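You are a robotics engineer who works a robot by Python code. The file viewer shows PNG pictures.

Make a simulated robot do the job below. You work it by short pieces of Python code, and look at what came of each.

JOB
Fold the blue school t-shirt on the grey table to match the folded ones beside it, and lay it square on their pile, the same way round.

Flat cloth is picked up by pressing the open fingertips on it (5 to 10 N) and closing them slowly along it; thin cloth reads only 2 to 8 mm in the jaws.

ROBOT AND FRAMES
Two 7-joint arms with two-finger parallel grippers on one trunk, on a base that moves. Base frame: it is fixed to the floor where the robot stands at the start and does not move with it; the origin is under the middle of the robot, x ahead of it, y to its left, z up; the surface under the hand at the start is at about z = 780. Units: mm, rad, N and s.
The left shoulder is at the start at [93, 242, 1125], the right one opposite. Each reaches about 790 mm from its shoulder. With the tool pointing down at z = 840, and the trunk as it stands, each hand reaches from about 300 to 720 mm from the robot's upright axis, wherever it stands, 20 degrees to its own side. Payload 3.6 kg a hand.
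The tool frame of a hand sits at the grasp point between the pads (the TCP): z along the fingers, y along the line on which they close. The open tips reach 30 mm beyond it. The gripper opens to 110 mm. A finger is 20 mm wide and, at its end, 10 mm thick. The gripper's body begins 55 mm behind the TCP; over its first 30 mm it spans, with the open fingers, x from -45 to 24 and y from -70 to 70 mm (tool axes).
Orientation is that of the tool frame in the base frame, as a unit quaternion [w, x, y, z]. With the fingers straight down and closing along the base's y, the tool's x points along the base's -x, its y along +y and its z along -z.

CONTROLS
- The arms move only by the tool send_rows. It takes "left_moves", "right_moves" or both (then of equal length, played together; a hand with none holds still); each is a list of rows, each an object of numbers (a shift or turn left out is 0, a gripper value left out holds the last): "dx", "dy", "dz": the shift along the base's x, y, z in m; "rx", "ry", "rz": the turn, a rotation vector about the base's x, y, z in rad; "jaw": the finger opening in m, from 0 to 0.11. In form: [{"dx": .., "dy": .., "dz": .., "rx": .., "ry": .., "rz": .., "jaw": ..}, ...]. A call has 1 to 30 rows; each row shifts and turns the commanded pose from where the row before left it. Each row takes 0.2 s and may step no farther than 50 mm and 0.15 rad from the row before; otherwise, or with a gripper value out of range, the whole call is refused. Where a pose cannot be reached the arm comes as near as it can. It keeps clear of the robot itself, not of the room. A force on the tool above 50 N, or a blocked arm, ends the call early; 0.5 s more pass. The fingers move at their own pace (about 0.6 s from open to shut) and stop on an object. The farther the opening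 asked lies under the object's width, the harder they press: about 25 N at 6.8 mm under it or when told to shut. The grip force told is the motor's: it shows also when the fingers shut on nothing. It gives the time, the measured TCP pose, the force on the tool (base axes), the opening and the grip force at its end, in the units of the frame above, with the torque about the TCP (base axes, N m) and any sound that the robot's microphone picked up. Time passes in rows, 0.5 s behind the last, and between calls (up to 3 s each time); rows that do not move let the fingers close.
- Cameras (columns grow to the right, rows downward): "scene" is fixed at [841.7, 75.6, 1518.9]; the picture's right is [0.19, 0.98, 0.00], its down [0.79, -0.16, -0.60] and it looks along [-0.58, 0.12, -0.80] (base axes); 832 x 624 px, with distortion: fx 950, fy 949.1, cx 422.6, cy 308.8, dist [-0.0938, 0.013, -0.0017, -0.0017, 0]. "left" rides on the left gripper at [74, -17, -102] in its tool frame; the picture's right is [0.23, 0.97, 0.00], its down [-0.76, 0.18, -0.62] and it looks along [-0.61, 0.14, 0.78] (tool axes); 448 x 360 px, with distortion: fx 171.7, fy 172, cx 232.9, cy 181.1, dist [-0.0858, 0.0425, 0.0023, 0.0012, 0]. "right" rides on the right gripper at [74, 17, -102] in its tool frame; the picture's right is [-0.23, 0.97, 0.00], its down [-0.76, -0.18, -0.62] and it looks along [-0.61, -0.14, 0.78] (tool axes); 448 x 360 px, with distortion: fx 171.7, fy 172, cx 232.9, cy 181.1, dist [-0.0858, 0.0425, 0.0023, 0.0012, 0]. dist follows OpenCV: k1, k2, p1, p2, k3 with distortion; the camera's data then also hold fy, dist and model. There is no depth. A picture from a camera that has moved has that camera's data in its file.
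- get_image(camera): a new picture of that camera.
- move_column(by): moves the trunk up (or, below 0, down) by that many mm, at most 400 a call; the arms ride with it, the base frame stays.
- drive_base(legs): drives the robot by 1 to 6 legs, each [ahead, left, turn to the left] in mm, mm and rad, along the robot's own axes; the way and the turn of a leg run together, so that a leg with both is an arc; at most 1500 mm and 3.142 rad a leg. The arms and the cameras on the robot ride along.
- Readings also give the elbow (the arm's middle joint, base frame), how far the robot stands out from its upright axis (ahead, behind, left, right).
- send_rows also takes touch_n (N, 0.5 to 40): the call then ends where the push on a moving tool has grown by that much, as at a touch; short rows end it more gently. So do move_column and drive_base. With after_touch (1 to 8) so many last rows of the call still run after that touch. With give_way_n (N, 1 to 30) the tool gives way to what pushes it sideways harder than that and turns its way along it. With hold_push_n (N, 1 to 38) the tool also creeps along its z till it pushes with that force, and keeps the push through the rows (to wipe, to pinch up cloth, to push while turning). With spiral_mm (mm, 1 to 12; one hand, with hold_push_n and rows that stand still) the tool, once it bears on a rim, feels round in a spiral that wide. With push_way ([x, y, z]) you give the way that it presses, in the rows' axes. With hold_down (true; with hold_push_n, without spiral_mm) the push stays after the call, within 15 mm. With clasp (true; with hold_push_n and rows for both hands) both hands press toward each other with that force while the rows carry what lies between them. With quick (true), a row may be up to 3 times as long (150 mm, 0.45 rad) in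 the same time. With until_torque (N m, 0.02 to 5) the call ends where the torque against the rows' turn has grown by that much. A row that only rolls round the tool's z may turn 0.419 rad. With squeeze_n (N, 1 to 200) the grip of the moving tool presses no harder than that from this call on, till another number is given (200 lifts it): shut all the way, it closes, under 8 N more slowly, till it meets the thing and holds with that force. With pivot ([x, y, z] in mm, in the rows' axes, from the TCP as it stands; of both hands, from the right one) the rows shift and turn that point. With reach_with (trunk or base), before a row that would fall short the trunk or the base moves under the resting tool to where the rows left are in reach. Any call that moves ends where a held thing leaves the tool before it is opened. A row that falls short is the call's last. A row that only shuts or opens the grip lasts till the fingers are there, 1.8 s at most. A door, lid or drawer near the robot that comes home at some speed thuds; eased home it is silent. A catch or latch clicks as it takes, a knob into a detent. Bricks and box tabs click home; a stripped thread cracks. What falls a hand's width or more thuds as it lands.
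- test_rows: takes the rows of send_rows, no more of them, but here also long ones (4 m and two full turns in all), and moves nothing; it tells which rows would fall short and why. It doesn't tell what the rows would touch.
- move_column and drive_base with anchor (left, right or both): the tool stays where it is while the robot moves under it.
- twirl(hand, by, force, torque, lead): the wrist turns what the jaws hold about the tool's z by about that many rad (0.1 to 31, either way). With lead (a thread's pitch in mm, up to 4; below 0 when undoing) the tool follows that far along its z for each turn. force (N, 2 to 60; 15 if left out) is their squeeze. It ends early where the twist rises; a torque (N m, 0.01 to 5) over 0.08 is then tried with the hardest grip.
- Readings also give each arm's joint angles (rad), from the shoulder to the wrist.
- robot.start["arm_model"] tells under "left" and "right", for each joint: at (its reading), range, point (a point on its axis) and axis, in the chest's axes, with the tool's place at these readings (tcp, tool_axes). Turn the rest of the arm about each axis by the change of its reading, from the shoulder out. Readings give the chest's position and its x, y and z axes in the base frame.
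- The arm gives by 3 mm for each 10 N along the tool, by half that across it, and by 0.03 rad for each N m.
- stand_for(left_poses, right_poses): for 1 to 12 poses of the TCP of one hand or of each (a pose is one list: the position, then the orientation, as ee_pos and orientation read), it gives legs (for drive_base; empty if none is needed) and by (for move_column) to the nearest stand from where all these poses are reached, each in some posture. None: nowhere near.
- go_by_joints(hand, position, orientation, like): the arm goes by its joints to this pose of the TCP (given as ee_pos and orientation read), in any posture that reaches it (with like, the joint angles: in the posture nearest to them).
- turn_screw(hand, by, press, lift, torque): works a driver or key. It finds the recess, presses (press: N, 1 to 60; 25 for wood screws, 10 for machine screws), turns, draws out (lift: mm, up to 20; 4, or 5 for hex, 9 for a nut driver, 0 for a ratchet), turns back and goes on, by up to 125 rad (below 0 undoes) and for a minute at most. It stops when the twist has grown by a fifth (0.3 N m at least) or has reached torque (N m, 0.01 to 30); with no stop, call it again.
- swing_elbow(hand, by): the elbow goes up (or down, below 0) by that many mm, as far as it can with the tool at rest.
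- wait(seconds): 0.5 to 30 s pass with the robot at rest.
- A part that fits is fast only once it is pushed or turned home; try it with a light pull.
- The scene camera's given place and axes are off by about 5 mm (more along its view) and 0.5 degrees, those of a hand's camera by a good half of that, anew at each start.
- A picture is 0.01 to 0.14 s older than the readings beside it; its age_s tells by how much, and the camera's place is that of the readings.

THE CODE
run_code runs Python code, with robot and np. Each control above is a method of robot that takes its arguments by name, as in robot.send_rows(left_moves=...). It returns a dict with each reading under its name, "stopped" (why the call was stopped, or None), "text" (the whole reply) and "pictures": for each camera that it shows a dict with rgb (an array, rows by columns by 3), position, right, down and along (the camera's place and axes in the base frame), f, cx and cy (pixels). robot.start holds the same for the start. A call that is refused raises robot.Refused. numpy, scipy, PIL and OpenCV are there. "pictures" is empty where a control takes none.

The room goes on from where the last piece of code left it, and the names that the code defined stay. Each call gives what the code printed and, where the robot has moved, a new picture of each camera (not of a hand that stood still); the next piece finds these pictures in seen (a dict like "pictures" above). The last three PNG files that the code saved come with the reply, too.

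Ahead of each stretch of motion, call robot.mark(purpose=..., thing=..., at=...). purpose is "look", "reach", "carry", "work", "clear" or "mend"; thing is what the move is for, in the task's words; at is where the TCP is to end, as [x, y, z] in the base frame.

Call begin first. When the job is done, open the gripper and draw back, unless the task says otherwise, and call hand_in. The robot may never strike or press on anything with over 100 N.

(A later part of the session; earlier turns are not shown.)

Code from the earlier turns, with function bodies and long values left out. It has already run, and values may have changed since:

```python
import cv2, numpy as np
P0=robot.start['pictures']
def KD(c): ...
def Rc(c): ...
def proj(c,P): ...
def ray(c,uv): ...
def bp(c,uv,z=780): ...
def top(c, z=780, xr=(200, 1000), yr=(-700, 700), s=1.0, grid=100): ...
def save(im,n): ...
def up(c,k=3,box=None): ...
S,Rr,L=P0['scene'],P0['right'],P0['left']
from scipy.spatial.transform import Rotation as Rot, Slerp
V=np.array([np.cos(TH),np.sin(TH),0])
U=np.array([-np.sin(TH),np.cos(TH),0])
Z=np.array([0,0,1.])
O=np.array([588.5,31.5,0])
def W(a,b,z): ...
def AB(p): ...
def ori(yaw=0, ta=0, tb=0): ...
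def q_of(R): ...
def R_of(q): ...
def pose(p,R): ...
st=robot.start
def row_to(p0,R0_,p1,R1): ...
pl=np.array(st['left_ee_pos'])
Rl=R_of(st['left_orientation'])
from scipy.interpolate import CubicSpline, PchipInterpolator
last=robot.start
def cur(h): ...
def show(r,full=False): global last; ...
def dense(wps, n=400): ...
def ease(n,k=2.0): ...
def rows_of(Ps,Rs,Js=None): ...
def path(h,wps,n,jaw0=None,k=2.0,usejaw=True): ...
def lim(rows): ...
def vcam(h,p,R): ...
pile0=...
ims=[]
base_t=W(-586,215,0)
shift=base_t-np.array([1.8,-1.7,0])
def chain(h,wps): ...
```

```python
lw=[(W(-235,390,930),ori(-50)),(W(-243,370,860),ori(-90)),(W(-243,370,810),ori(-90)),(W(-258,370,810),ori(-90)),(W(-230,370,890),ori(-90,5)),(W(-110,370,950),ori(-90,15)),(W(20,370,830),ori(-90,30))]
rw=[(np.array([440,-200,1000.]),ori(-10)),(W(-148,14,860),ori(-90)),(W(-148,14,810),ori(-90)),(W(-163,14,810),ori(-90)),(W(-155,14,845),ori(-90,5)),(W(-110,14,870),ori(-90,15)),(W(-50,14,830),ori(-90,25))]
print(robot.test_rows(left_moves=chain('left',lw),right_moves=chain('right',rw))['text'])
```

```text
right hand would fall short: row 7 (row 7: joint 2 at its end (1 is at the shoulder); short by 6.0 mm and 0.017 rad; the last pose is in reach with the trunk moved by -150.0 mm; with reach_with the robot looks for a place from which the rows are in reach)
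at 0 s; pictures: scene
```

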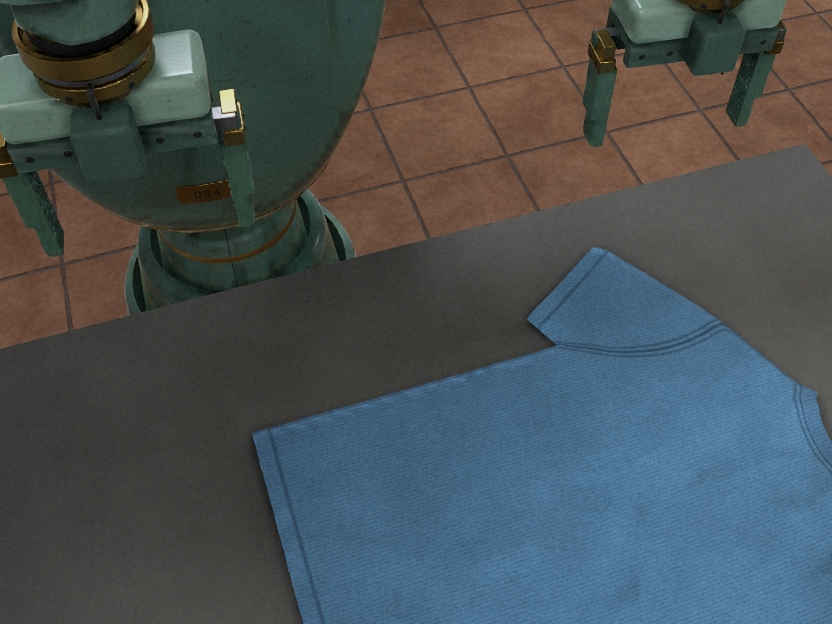

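```python
lr=path('left',[(W(-235,385,900),ori(-90),40)],14)
rr=path('right',[(np.array([440,-205,1000.]),ori(-10),60)],14)
print(lim(lr),lim(rr),robot.test_rows(left_moves=lr,right_moves=rr)['text'])
robot.mark(purpose='look',thing='pile of folded t-shirts',at=[440,-205,1000])
r=robot.send_rows(left_moves=lr,right_moves=rr); show(r,True)
```

```text
(np.float64(12.0), np.float64(0.121)) (np.float64(18.1), np.float64(0.004)) every row is in reach
t 3.4 stopped: None
  left xyz [306.4, 384.4, 899.9] ab [-235.6  385.5] F [-0.3, 0.2, 0.3] T [-0.03, -0.04, 0.0] w 41.1 g 0.0 elb [83.1, 553.0, 1163.1]
  right xyz [440.5, -205.4, 1000.2] ab [-176.5 -216.5] F [-0.1, 0.6, 0.5] T [-0.08, -0.01, 0.0] w 60.9 g 0.2 elb [304.0, -460.1, 1203.1]
time_s: 3.4
left_ee_pos: [306.4, 384.4, 899.9]
left_orientation: [-0.001, 0.661, 0.75, -0.001]
left_force: [-0.3, 0.2, 0.3]
left_torque: [-0.03, -0.04, 0.0]
left_gripper_width: 41.1
left_grasp_force: 0.0
left_joint angles: [0.925, 1.759, -0.946, 2.45, 1.963, -1.581, -0.229]
left_elbow: [83.1, 553.0, 1163.1]
right_ee_pos: [440.5, -205.4, 1000.2]
right_orientation: [-0.001, 0.024, 1.0, -0.001]
right_force: [-0.1, 0.6, 0.5]
right_torque: [-0.08, -0.01, 0.0]
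right_gripper_width: 60.9
right_grasp_force: 0.2
right_joint angles: [2.159, 0.862, -1.808, 2.077, -1.897, 1.82, -2.491]
right_elbow: [304.0, -460.1, 1203.1]
left joints allow a turn about the tool's z of: [2.793, -3.316]
right joints allow a turn about the tool's z of: [6.109, -0.524]
trunk travel left (down, up): [-242.0, 521.0]
robot x, y, heading: [1.8, -1.7, -0.004]
stands out: [500.0, 270.0, 620.0, 530.0]
chest position: [73.8, -0.1, 1129.0]
chest axes: [[0.9789, 0.0, -0.2044], [0.0, 1.0, 0.0], [0.2044, 0.0, 0.9789]]
at 3 s; pictures: scene, right, left
```

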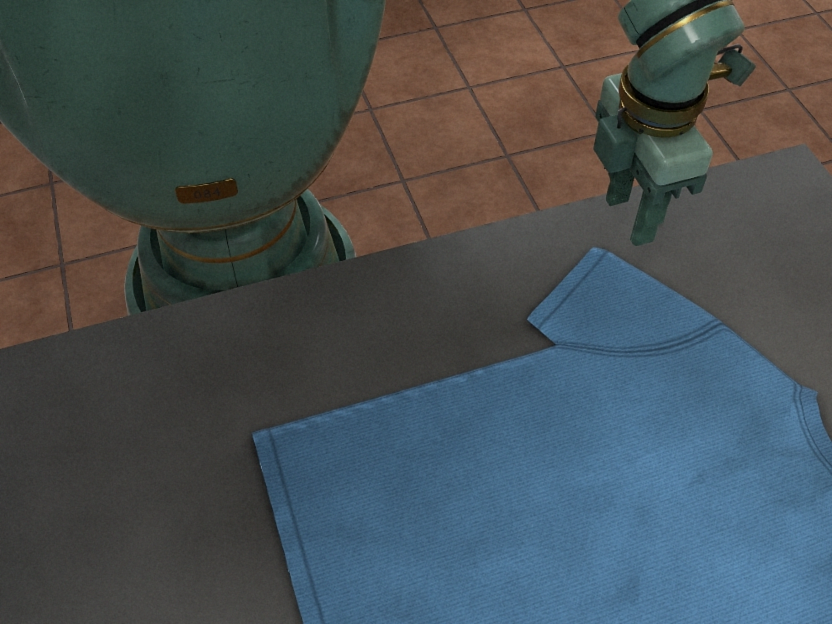

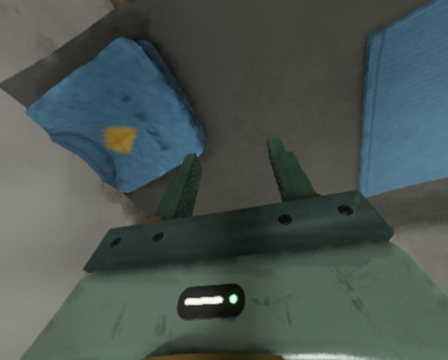

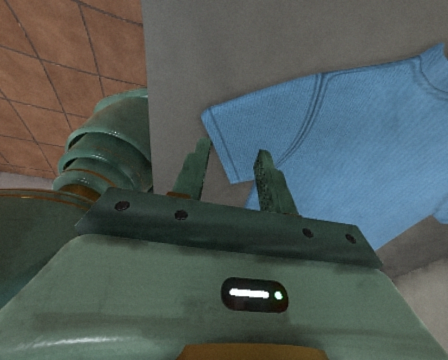

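```python
def avg(cam,n=6):
    cs=[robot.get_image(camera=cam)['pictures'][cam] for _ in range(n)]
    c=dict(cs[-1]); c['rgb']=np.mean([x['rgb'].astype(float) for x in cs],0).round().astype(np.uint8); return c
R1=avg('right'); L1=avg('left',3); S1=avg('scene',2)
def enh(im,g=1.6): return np.clip(im.astype(float)*g,0,255).astype(np.uint8)
save(enh(up(R1,5,(0,10,230,230))),'a.png')
save(enh(up(L1,3)),'b.png')
def ypatch(c):
    im=c['rgb'].astype(float); m=((im[...,0]-im[...,2])>35)&(im[...,1]>90); m[:,170:]=0; m[200:]=0; m[:100]=0
    yy,xx=np.nonzero(m); return np.array([xx.mean(),yy.mean()]),m.sum()
def tri(cs,uvs):
    A=np.zeros((3,3));b=np.zeros(3)
    for c,uv in zip(cs,uvs):
        d=ray(c,[uv])[0]; M=np.eye(3)-np.outer(d,d); A+=M; b+=M@c['position']
    p=np.linalg.solve(A,b); return p,[round(float(np.linalg.norm(proj(c,p)[0]-uv)),2) for c,uv in zip(cs,uvs)]
u0,n0=ypatch(Rr);u1,n1=ypatch(R1); print(u0,n0,u1,n1,tri([Rr,R1],[u0,u1]))
```

```text
[ 76.34       146.94666667] 300 [119.63299663 138.38720539] 594 (array([ 429.84497205, -406.41407127,  832.92989148]), [0.11, 0.14])
at 3 s; pictures: a.png, b.png
```

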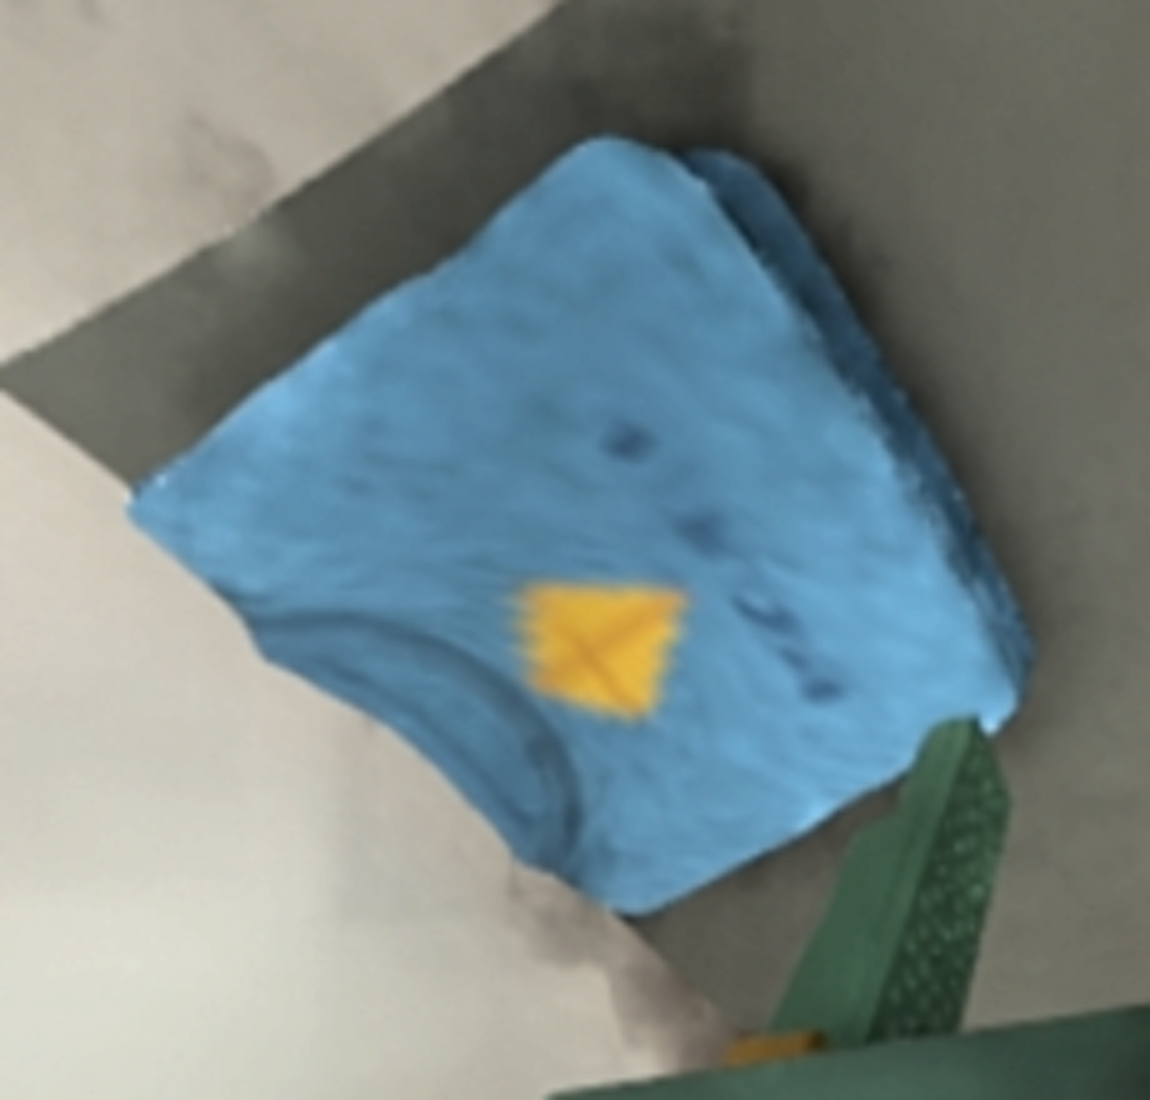

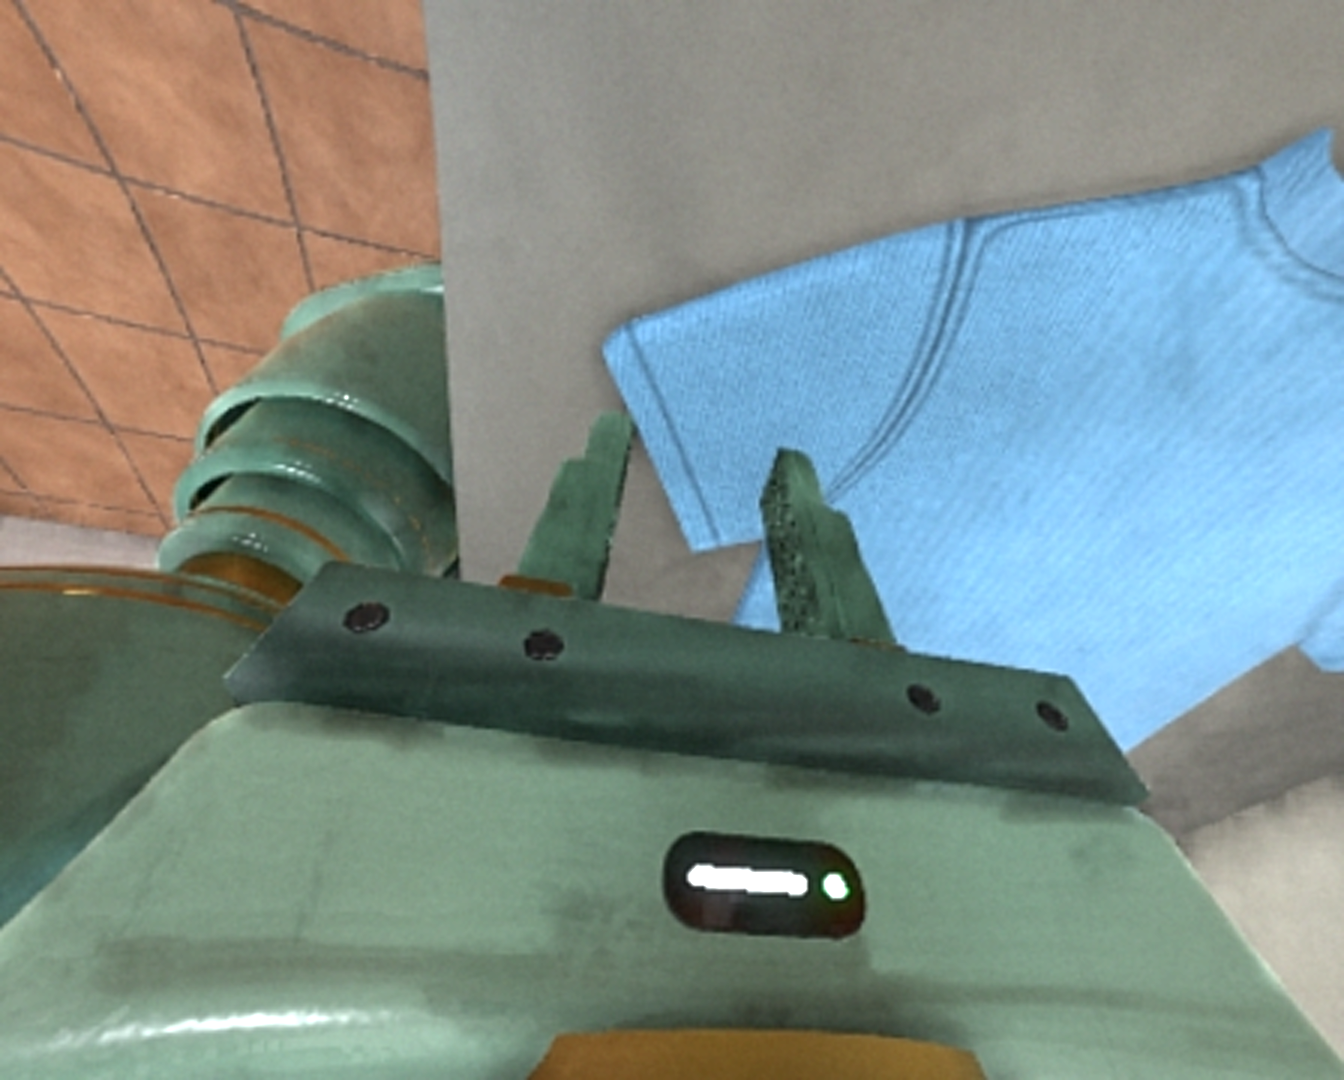

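```python
def topab(c,z=783,ar=(-350,350),br=(-50,600),s=1.5,grid=50,g=1.0):
    As=np.arange(ar[1],ar[0],-1/s); Bs=np.arange(br[1],br[0],-1/s)
    A,B=np.meshgrid(As,Bs,indexing='ij')
    P=O+A.reshape(-1,1)*V+B.reshape(-1,1)*U+z*Z
    uv=proj(c,P).astype(np.float32)
    q=(P-c['position'])@Rc(c).T; uv[np.hypot(q[:,0],q[:,1])>2.2*q[:,2]]=-1e4
    im=enh(cv2.remap(np.ascontiguousarray(c['rgb']),uv[:,0].reshape(A.shape),uv[:,1].reshape(A.shape),cv2.INTER_CUBIC),g)
    if grid:
        ov=im.copy()
        xs=range(int(np.ceil(ar[0]/grid)*grid),ar[1]+1,grid); ys=range(int(np.ceil(br[0]/grid)*grid),br[1]+1,grid)
        for x in xs: r=int(round((ar[1]-x)*s)); cv2.line(ov,(0,r),(ov.shape[1],r),(255,255,0),1)
        for y in ys: r=int(round((br[1]-y)*s)); cv2.line(ov,(r,0),(r,ov.shape[0]),(255,255,0),1)
        im=cv2.addWeighted(ov,0.3,im,0.7,0)
        for x in xs: cv2.putText(im,str(x),(2,int((ar[1]-x)*s)-2),0,0.4,(255,255,0),1)
        for y in ys: cv2.putText(im,str(y),(int((br[1]-y)*s)+2,12),0,0.4,(255,255,0),1)
    return im
k=dict(ar=(-370,-40),br=(-600,-230),s=2,g=1.5)
save(np.hstack([topab(Rr,828,**k),topab(R1,828,**k)]),'a.png')
save(np.hstack([topab(Rr,782,**k),topab(R1,782,**k)]),'b.png')
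save(topab(L1,783,ar=(-350,-50),br=(220,560),s=3),'c.png')
f0=lambda u,v:(np.array([u,v])+.5)/6-.5+np.array([0,60]); f1=lambda u,v:(np.array([u,v])+.5)/5-.5+np.array([0,10])
for n,a,b in [('dot1',(462,367),(626,442)),('dot2',(535,437),(700,531)),('dot4',(662,572),(820,688)),('collar near',(140,512),(266,658)),('far sh',(530,757),(628,913)),('kite tip',(535,483),(690,595))]:
    p,e=tri([Rr,R1],[f0(*a),f1(*b)]); print(n,AB(p).round(1),e)
```

```text
dot1 [-258.3 -360.2  829.4] [0.08, 0.1]
dot2 [-228.3 -357.5  829.8] [0.33, 0.44]
dot4 [-165.2 -355.7  830.2] [0.16, 0.23]
collar near [-257.  -548.2  817.1] [0.53, 0.6]
far sh [-100.8 -526.8  810. ] [0.02, 0.03]
kite tip [-213.1 -377.4  826.5] [0.6, 0.8]
at 3 s; pictures: a.png, b.png, c.png
```

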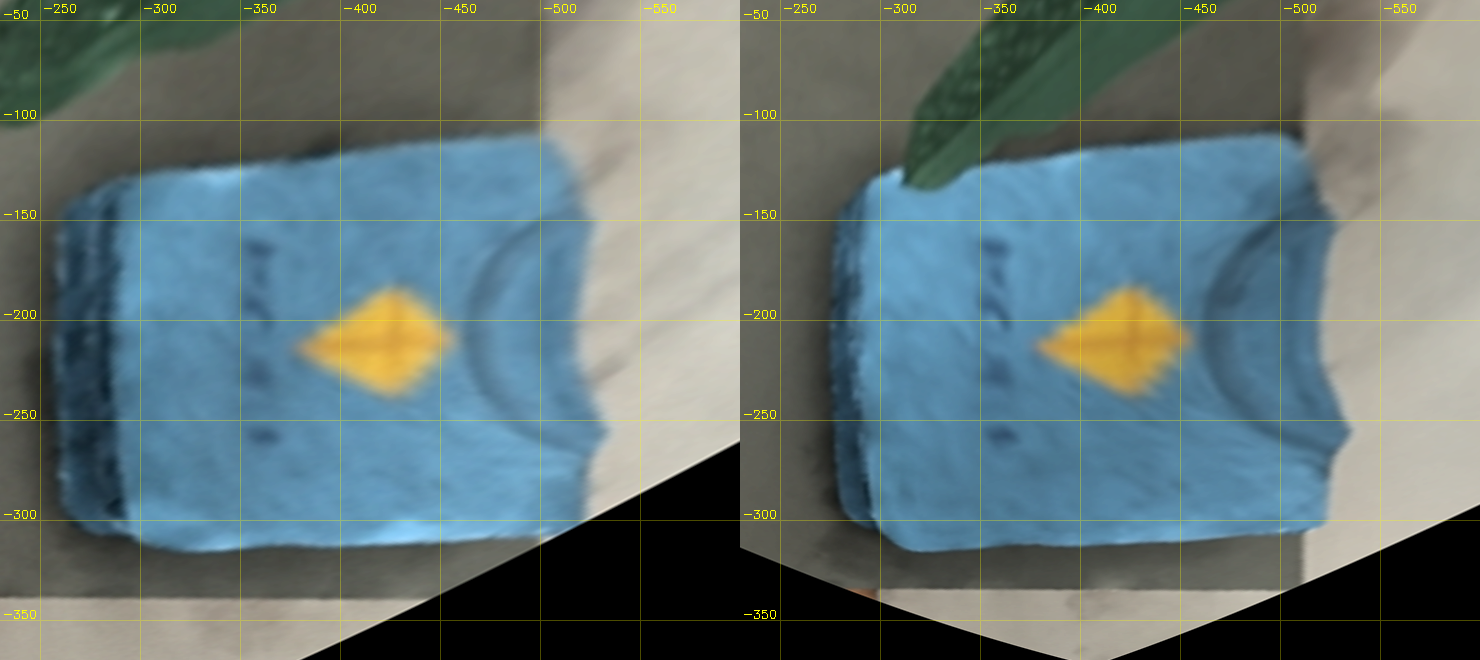

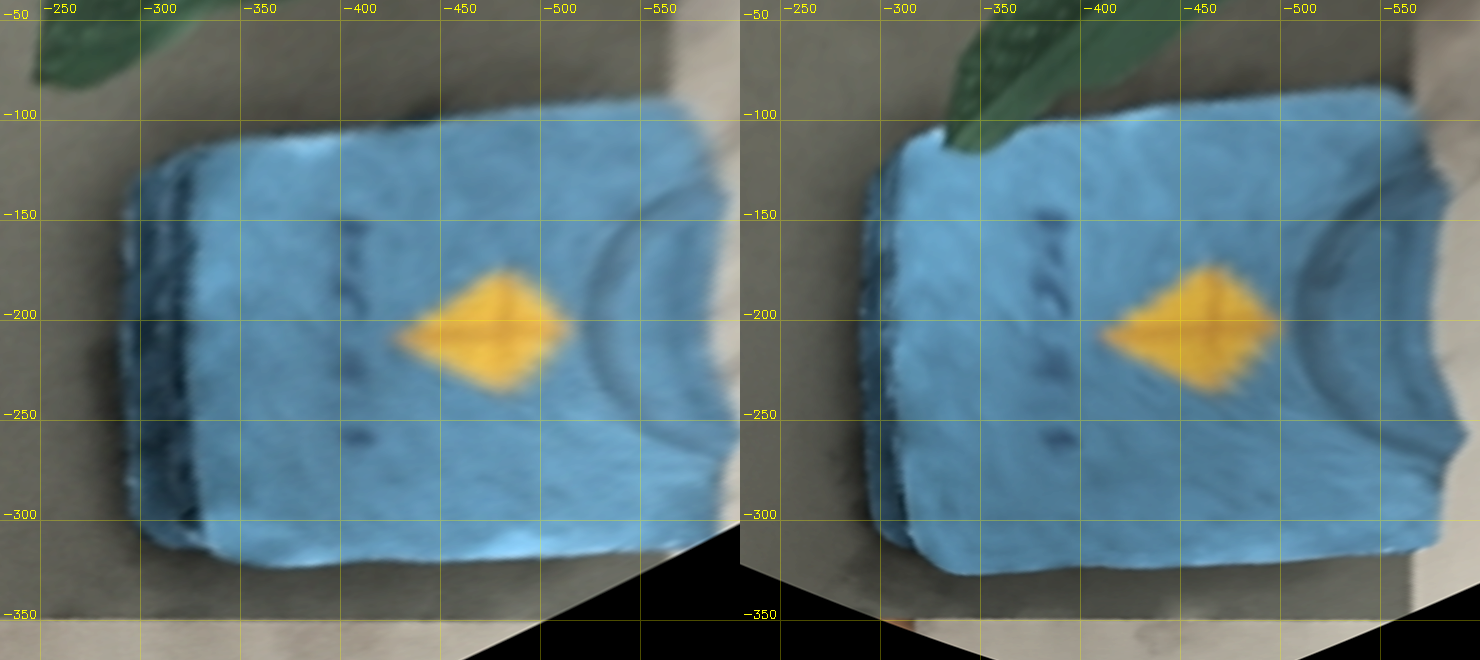

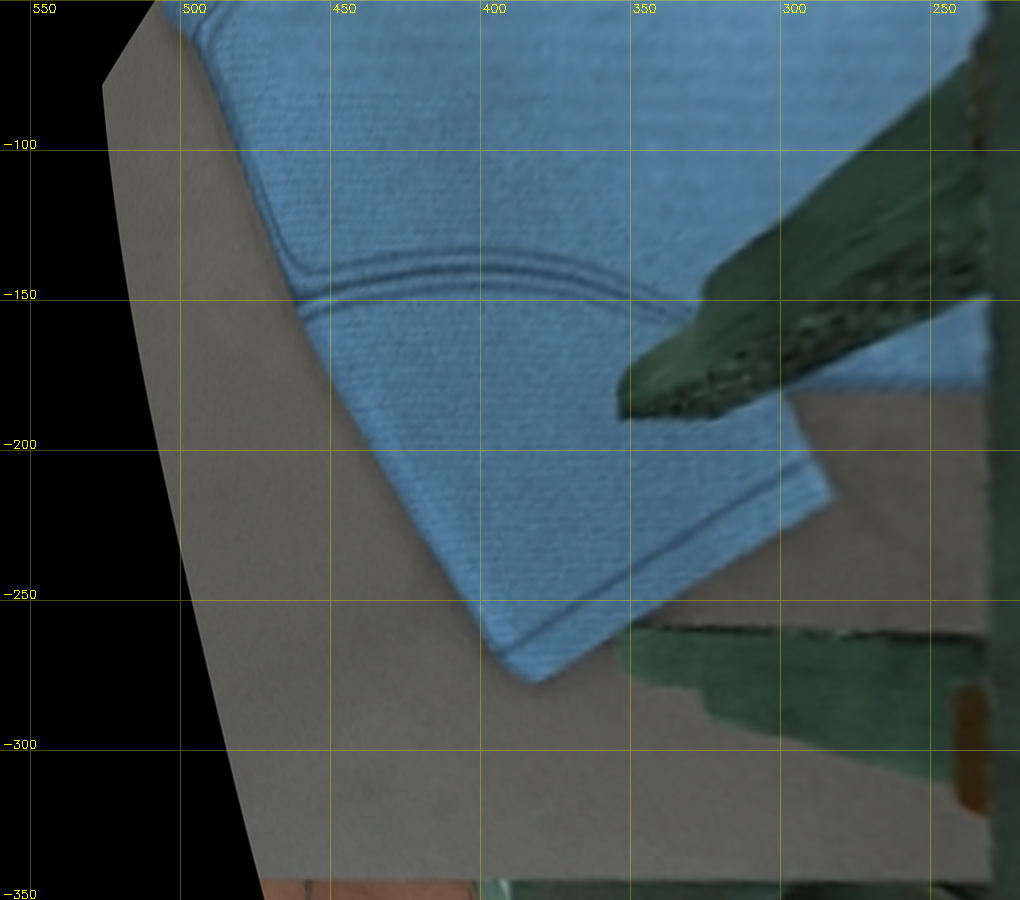

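```python
print('wall',AB(bp(Rr,[(110,39),(83,0.5)],0)).round(0))
lr=path('left',[(W(-238,376,840),ori(-90),40)],13)
rr=path('right',[(W(-155,-30,915),ori(-72),44),(W(-150,18,845),ori(-90),40)],13)
print(lim(lr),lim(rr),robot.test_rows(left_moves=lr,right_moves=rr)['text'])
robot.mark(purpose='reach',thing='blue t-shirt, near hem corner and sleeve',at=W(-150,18,845).round().tolist())
r=robot.send_rows(left_moves=lr,right_moves=rr); show(r)
```

```text
wall [[-531. -622.    0.]
 [-667. -629.    0.]]
(np.float64(5.5), np.float64(0.0)) (np.float64(34.2), np.float64(0.127)) every row is in reach
t 7.1 stopped: None
  left xyz [305.4, 374.5, 840.7] ab [-237.9  375.8] F [0.0, 0.3, 0.3] T [-0.04, -0.01, 0.0] w 41.1 g 0.0 elb [103.0, 555.1, 1135.2]
  right xyz [436.6, 30.8, 844.9] ab [-150.8   18.3] F [-0.2, 0.0, 0.3] T [0.0, -0.02, 0.0] w 40.1 g 0.1 elb [404.1, -252.1, 1084.9]
at 7 s; pictures: scene, right, left
```

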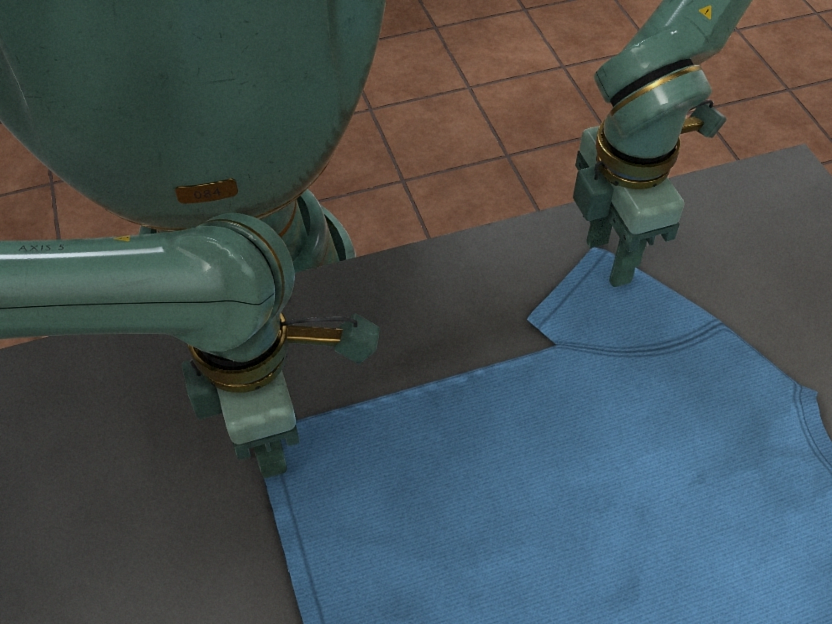

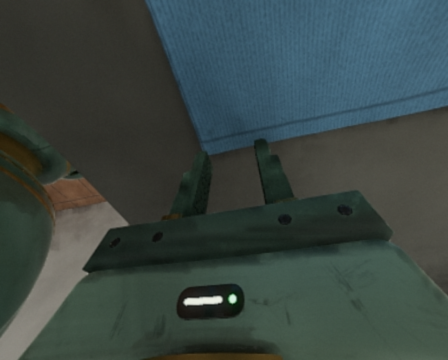

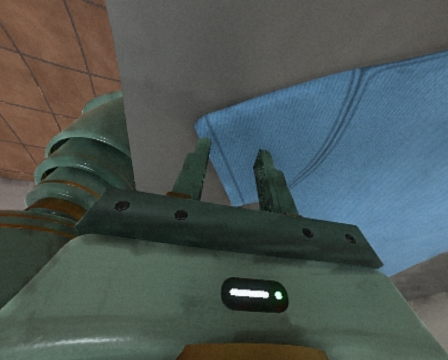

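```python
R2=seen['right'];L2=seen['left'];S2=seen['scene']
def tips(h,p=None,R=None,w=None):
    if p is None: p,R=cur(h)
    if w is None: w=last[h+'_gripper_width']
    return [p+R.apply([[x,sg*y,30] for x,y in [(-10,w/2),(10,w/2),(10,w/2+10),(-10,w/2+10)]]) for sg in (1,-1)]
def drawab(im,P,ar,br,s,col=(255,0,0),closed=True):
    q=AB(P); cv2.polylines(im,[np.c_[(br[1]-q[:,1])*s,(ar[1]-q[:,0])*s].round().astype(np.int32)],closed,col,1)
a=topab(R2,783,ar=(-220,-80),br=(-40,100),s=4,grid=20,g=1.4)
for t in tips('right'): drawab(a,t,(-220,-80),(-40,100),4)
b=topab(L2,783,ar=(-310,-170),br=(300,440),s=4,grid=20,g=1.4)
for t in tips('left'): drawab(b,t,(-310,-170),(300,440),4)
save(np.hstack([b,a]),'a.png')
ims=[]
for h,c in (('left',L2),('right',R2)):
    im=enh(up(c,4,(150,100,330,230)),1.5)
    for t in tips(h): cv2.polylines(im,[((proj(c,t)-[150,100]+.5)*4).astype(np.int32)],True,(255,0,0),1)
    ims.append(im)
save(np.hstack(ims),'b.png')
im=enh(up(R2,3),2.0); save(im,'c.png')
for uv in [(55,215),(53,240),(45,270),(30,300),(10,340),(50,195),(30,175)]:
    d=ray(R2,[uv])[0]; c=R2['position']; print(uv,[(c+d*(y-c[1])/d[1]).round(0).tolist() for y in (40,0,-40)],d.round(2))
```

```text
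(55, 215) [[329.0, 40.0, 881.0], [259.0, 0.0, 842.0], [189.0, -40.0, 802.0]] [-0.78 -0.45 -0.44]
(53, 240) [[344.0, 40.0, 899.0], [283.0, 0.0, 870.0], [223.0, -40.0, 841.0]] [-0.77 -0.51 -0.37]
(45, 270) [[355.0, 40.0, 914.0], [301.0, 0.0, 894.0], [247.0, -40.0, 874.0]] [-0.77 -0.57 -0.28]
(30, 300) [[360.0, 40.0, 924.0], [309.0, 0.0, 911.0], [259.0, -40.0, 897.0]] [-0.77 -0.61 -0.21]
(10, 340) [[366.0, 40.0, 934.0], [319.0, 0.0, 926.0], [272.0, -40.0, 918.0]] [-0.76 -0.64 -0.13]
(50, 195) [[306.0, 40.0, 861.0], [223.0, 0.0, 809.0], [141.0, -40.0, 758.0]] [-0.79 -0.38 -0.49]
(30, 175) [[260.0, 40.0, 830.0], [149.0, 0.0, 760.0], [38.0, -40.0, 690.0]] [-0.81 -0.29 -0.51]
at 7 s; pictures: a.png, b.png, c.png
```

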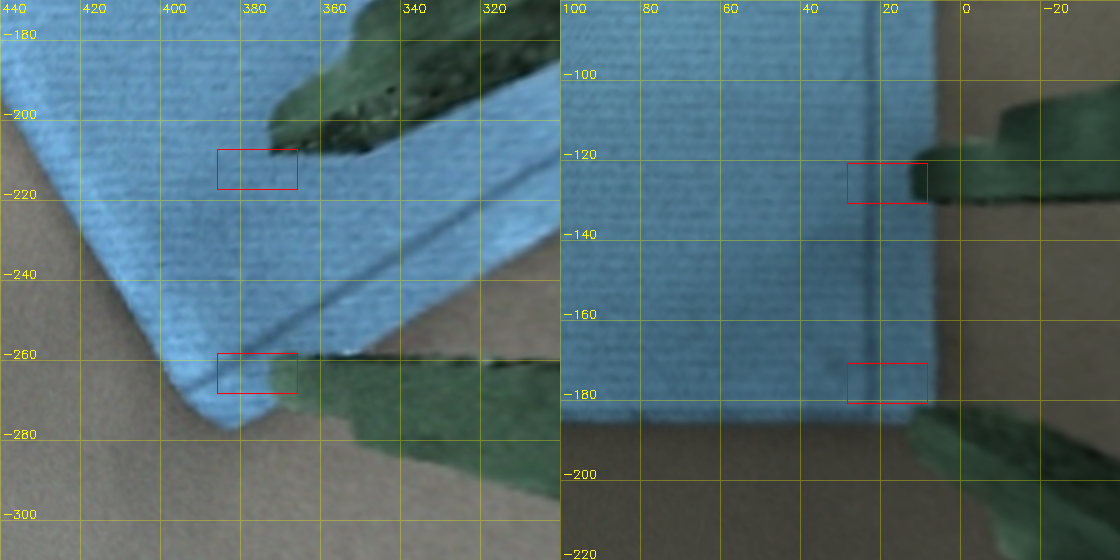

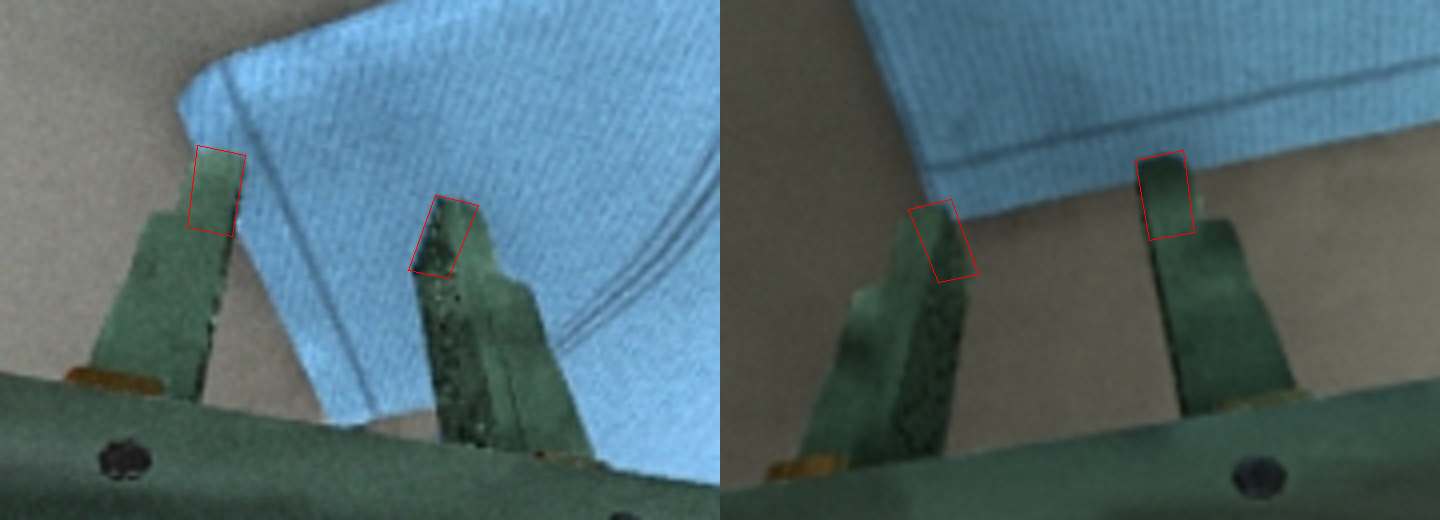

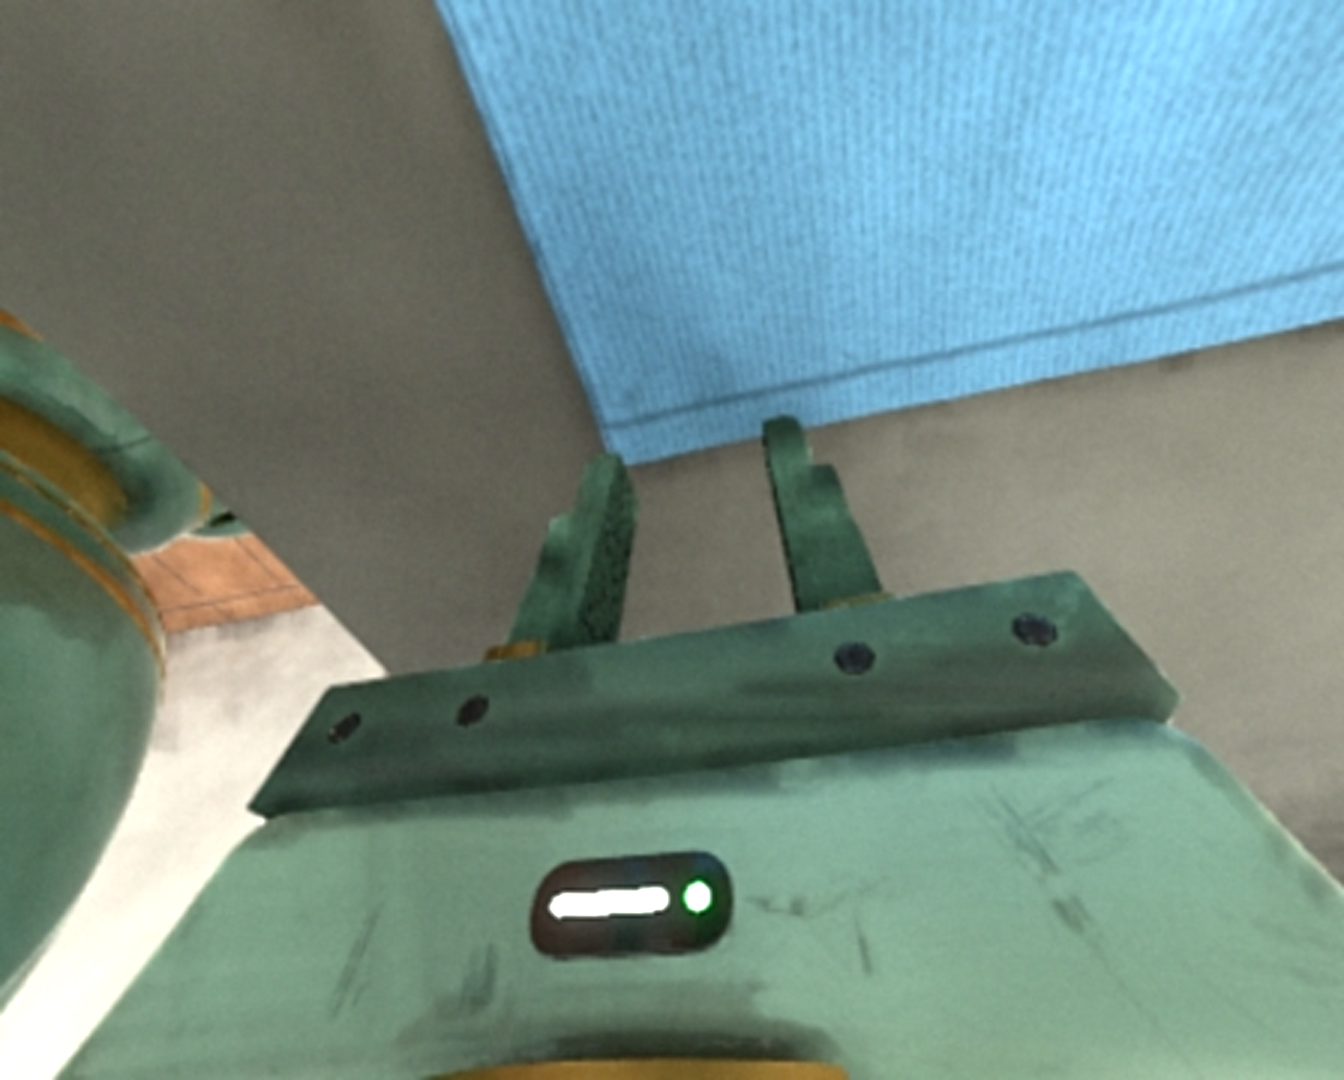

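```python
lr=path('left',[(W(-246,378,821),ori(-90),32)],4,k=1)
rr=path('right',[(W(-163,19,821),ori(-90),32)],4,k=1)
dn=[dict(dz=-0.003)]*5
robot.mark(purpose='reach',thing='blue t-shirt, near hem corner and sleeve',at=W(-163,19,812).round().tolist())
r=robot.send_rows(left_moves=lr+dn,right_moves=rr+dn,touch_n=2.5); show(r)
```

```text
t 9.6 stopped: stopped in row 8 (left hand): the force on the tool changed by as much as was asked; the commanded pose now lies on the row's line, as far along as the tool got
  left xyz [297.2, 375.5, 814.2] ab [-245.9  377.8] F [-0.7, -0.1, 2.6] T [-0.04, -0.02, 0.01] w 30.9 g 0.0 elb [106.1, 555.1, 1129.0]
  right xyz [423.8, 29.8, 813.8] ab [-163.6   19. ] F [0.0, 0.5, 0.7] T [-0.06, -0.01, 0.0] w 32.0 g 0.1 elb [399.1, -254.1, 1060.0]
at 10 s; pictures: scene, right, left
```

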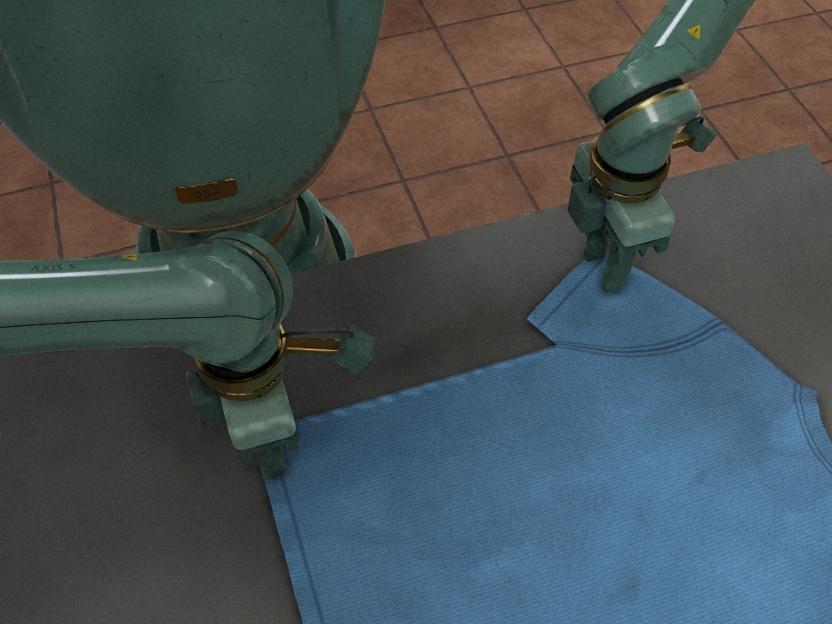

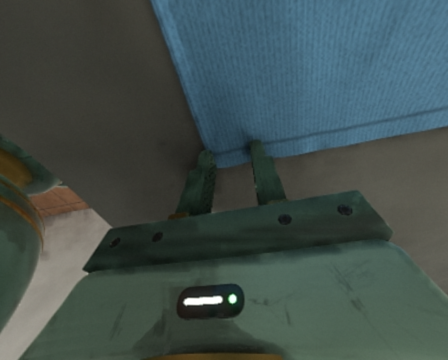

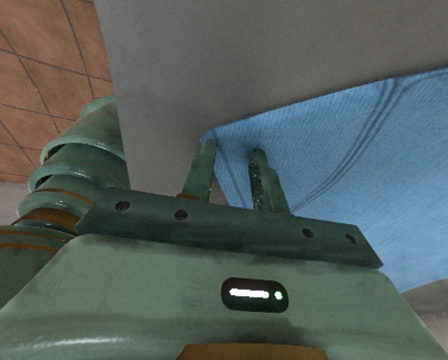

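```python
def pinch_rows(w0,shift,nstill=6,step=4):
    n=int(np.ceil(w0/step)); rows=[dict(dx=0.)]*nstill
    for i in range(1,n+1):
        d=np.asarray(shift)/(n-1)/1000*(i<n)
        rows.append(dict(dx=float(d[0]),dy=float(d[1]),jaw=max(0,w0*(1-i/n))/1000))
    return rows+[dict(dx=0.)]*2
pr=pinch_rows(32,-13*V)
robot.mark(purpose='work',thing='blue t-shirt, pinch up near side',at=W(-176,19,812).round().tolist())
r=robot.send_rows(left_moves=pr,right_moves=pr,hold_push_n=7); show(r)
def handzoom(name='a.png',box=(130,80,340,240),k=3.4,g=1.5):
    save(np.hstack([enh(up(robot.get_image(camera=h)['pictures'][h],k,box),g) for h in ('left','right')]),name)
handzoom()
```

```text
t 13.3 stopped: None
  left xyz [285.0, 373.6, 814.0] ab [-258.2  377.4] F [1.6, 0.5, 5.5] T [-0.03, -0.07, 0.02] w 3.7 g 17.1 elb [100.9, 555.1, 1136.0]
  right xyz [412.8, 28.5, 811.6] ab [-174.7   19. ] F [1.0, -1.2, 9.1] T [-0.1, -0.11, 0.01] w 4.1 g 25.1 elb [398.9, -255.1, 1058.0]
at 13 s; pictures: scene, right, left, a.png
```

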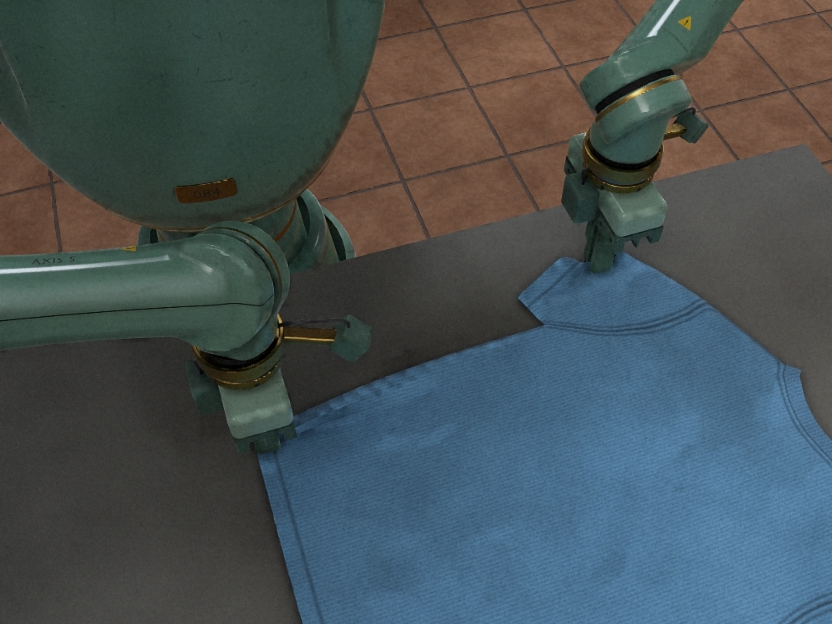

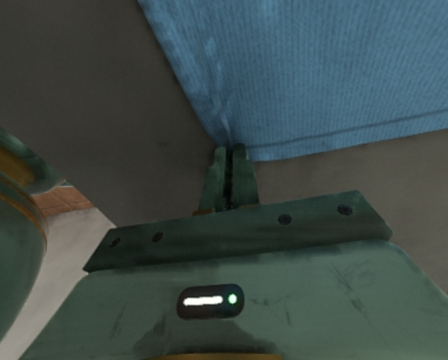

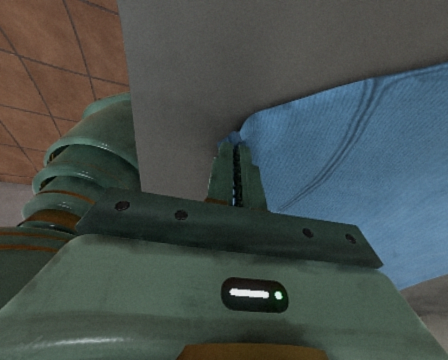

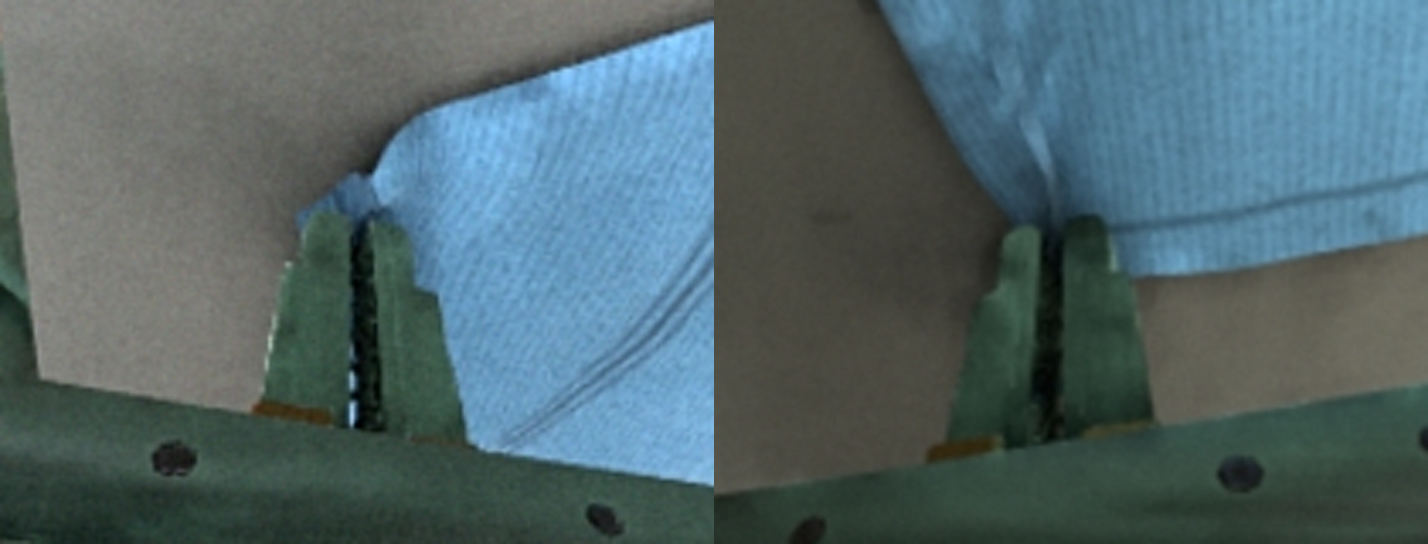

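```python
S3=seen['scene']
k=dict(ar=(-330,200),br=(-50,560),s=2,g=1.2)
save(topab(S3,784,**k),'a.png')
# feature shift by optical flow between top views
A0=cv2.cvtColor(topab(S1,784,ar=(-330,200),br=(-50,560),s=1,grid=0),cv2.COLOR_RGB2GRAY); A1=cv2.cvtColor(topab(S3,784,ar=(-330,200),br=(-50,560),s=1,grid=0),cv2.COLOR_RGB2GRAY)
for n,(a,b) in dict(neck=(-56,485),armpit=(-170,300),shoulder=(-145,445),mid=(-20,250),hem=(-40,15),mid2=(0,380)).items():
    r0,c0=200-a,560-b; T=A0[r0-20:r0+20,c0-20:c0+20]
    Wd=A1[r0-25:r0+60,max(0,c0-35):c0+35]; m=cv2.matchTemplate(Wd,T,cv2.TM_CCOEFF_NORMED); _,mx,_,loc=cv2.minMaxLoc(m)
    print(n,'da',-(loc[1]-5),'db',-(loc[0]-15),round(mx,2))
print(AB(bp(S3,[(800,370),(543,324),(517,298),(275,623),(706,303)],784)).round(1))
```

```text
neck da -26 db -2 0.85
armpit da -26 db -2 0.94
shoulder da -27 db -2 0.88
mid da -25 db -1 0.77
hem da -25 db -1 0.96
mid2 da -25 db -2 0.78
[[ -81.4  496.3  784. ]
 [-207.2  287.4  784. ]
 [-244.1  275.4  784. ]
 [  -6.4  -21.8  784. ]
 [-179.8  449.1  784. ]]
at 13 s; pictures: a.png
```

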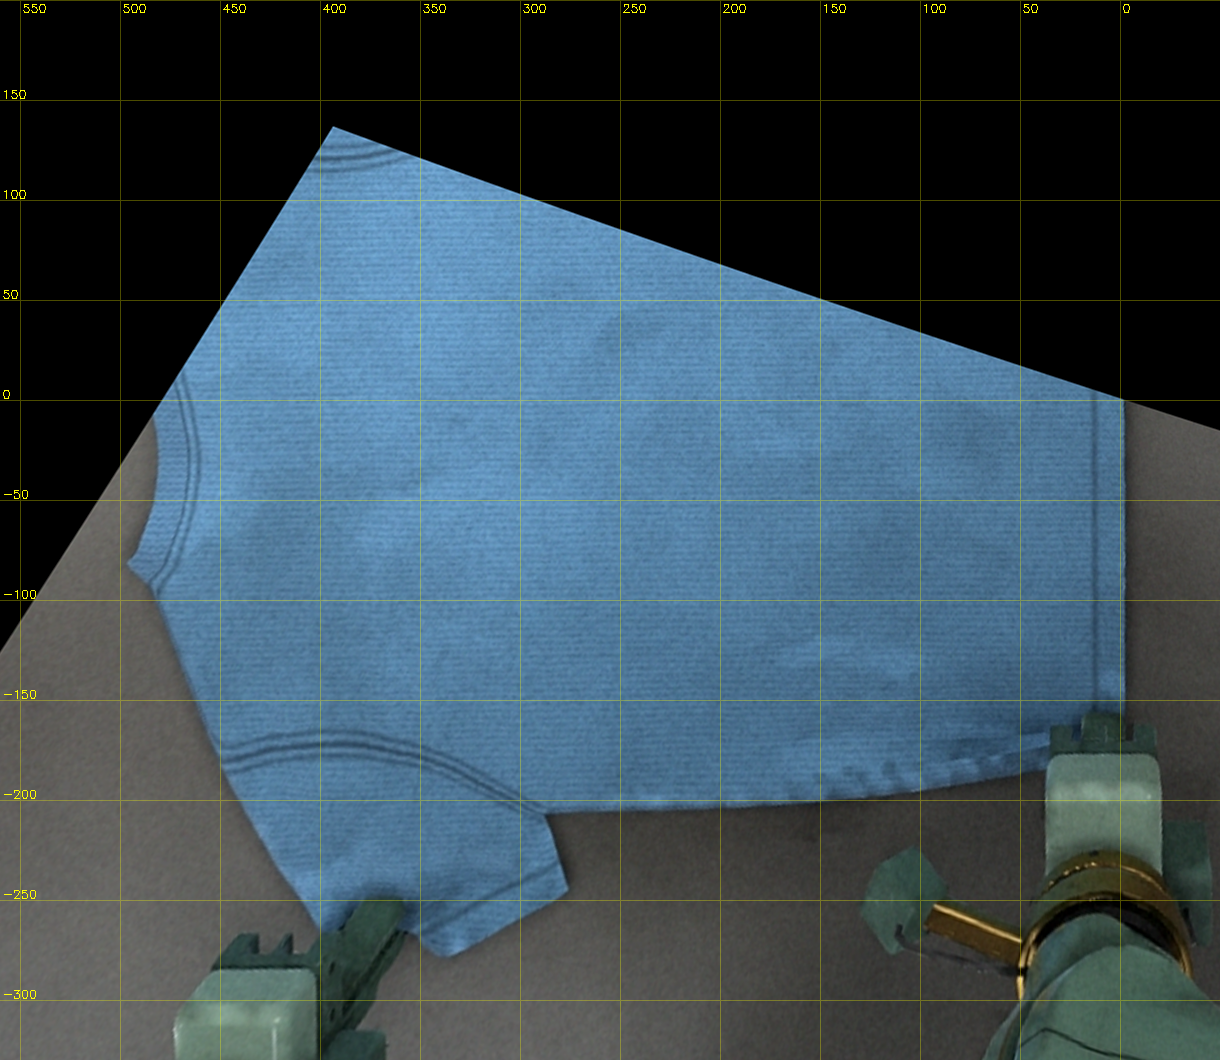

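```python
def tcp_from_tip(tip,R): return np.asarray(tip)-R.apply([0,0,30])
def tip_of(h):
    p,R=cur(h); return p+R.apply([0,0,30])
def arc_poses(a0,af,a1,b0,b1,z0,z1,hgt,Rf,ts):
    # tip runs from a0 over af (height hgt) to a1; t in 0..1
    Ps=[];Rs=[]
    for t in ts:
        ph=np.pi*t
        c=0.65*np.cos(ph)+0.35*(1-2*t)
        a=af+(a0-af)*c if c>0 else af+(a1-af)*(-c)
        z=z0+(z1-z0)*t+hgt*np.sin(ph)*(0.85+0.15*np.sin(ph))
        R=Rf(t); Ps.append(tcp_from_tip(W(a,b0+(b1-b0)*t,z),R)); Rs.append(R)
    return Ps,Rs
tl=AB(tip_of('left')); tr=AB(tip_of('right')); print(tl,tr)
FL=lambda ts: arc_poses(tl[0],-125,2,tl[1],tl[1],tl[2],797,112,lambda t:ori(-90,32*t),ts)
FR=lambda ts: arc_poses(tr[0],-134,-98,tr[1],tr[1],tr[2],794,36,lambda t:ori(-90,32*t),ts)
def arc_rows(h,F,t0,t1,n,k=2):
    Ps,Rs=F(t0+(t1-t0)*ease(n,k)); p,R=cur(h); Ps[0]=p; Rs[0]=R
    return rows_of(Ps,Rs)
print(robot.test_rows(left_moves=arc_rows('left',FL,0,1,24),right_moves=arc_rows('right',FR,0,1,24))['text'])
```

```text
[-258.01080565  377.55490992  784.00101904] [-174.52113256   19.03407332  781.60048027]
left hand would fall short: row 23, 24 (row 23: the arm is stretched; short by 6.0 mm and 0.017 rad; the last pose is in reach with the trunk moved by -100.0 mm; with reach_with the robot looks for a place from which the rows are in reach)
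at 13 s; pictures: scene
```

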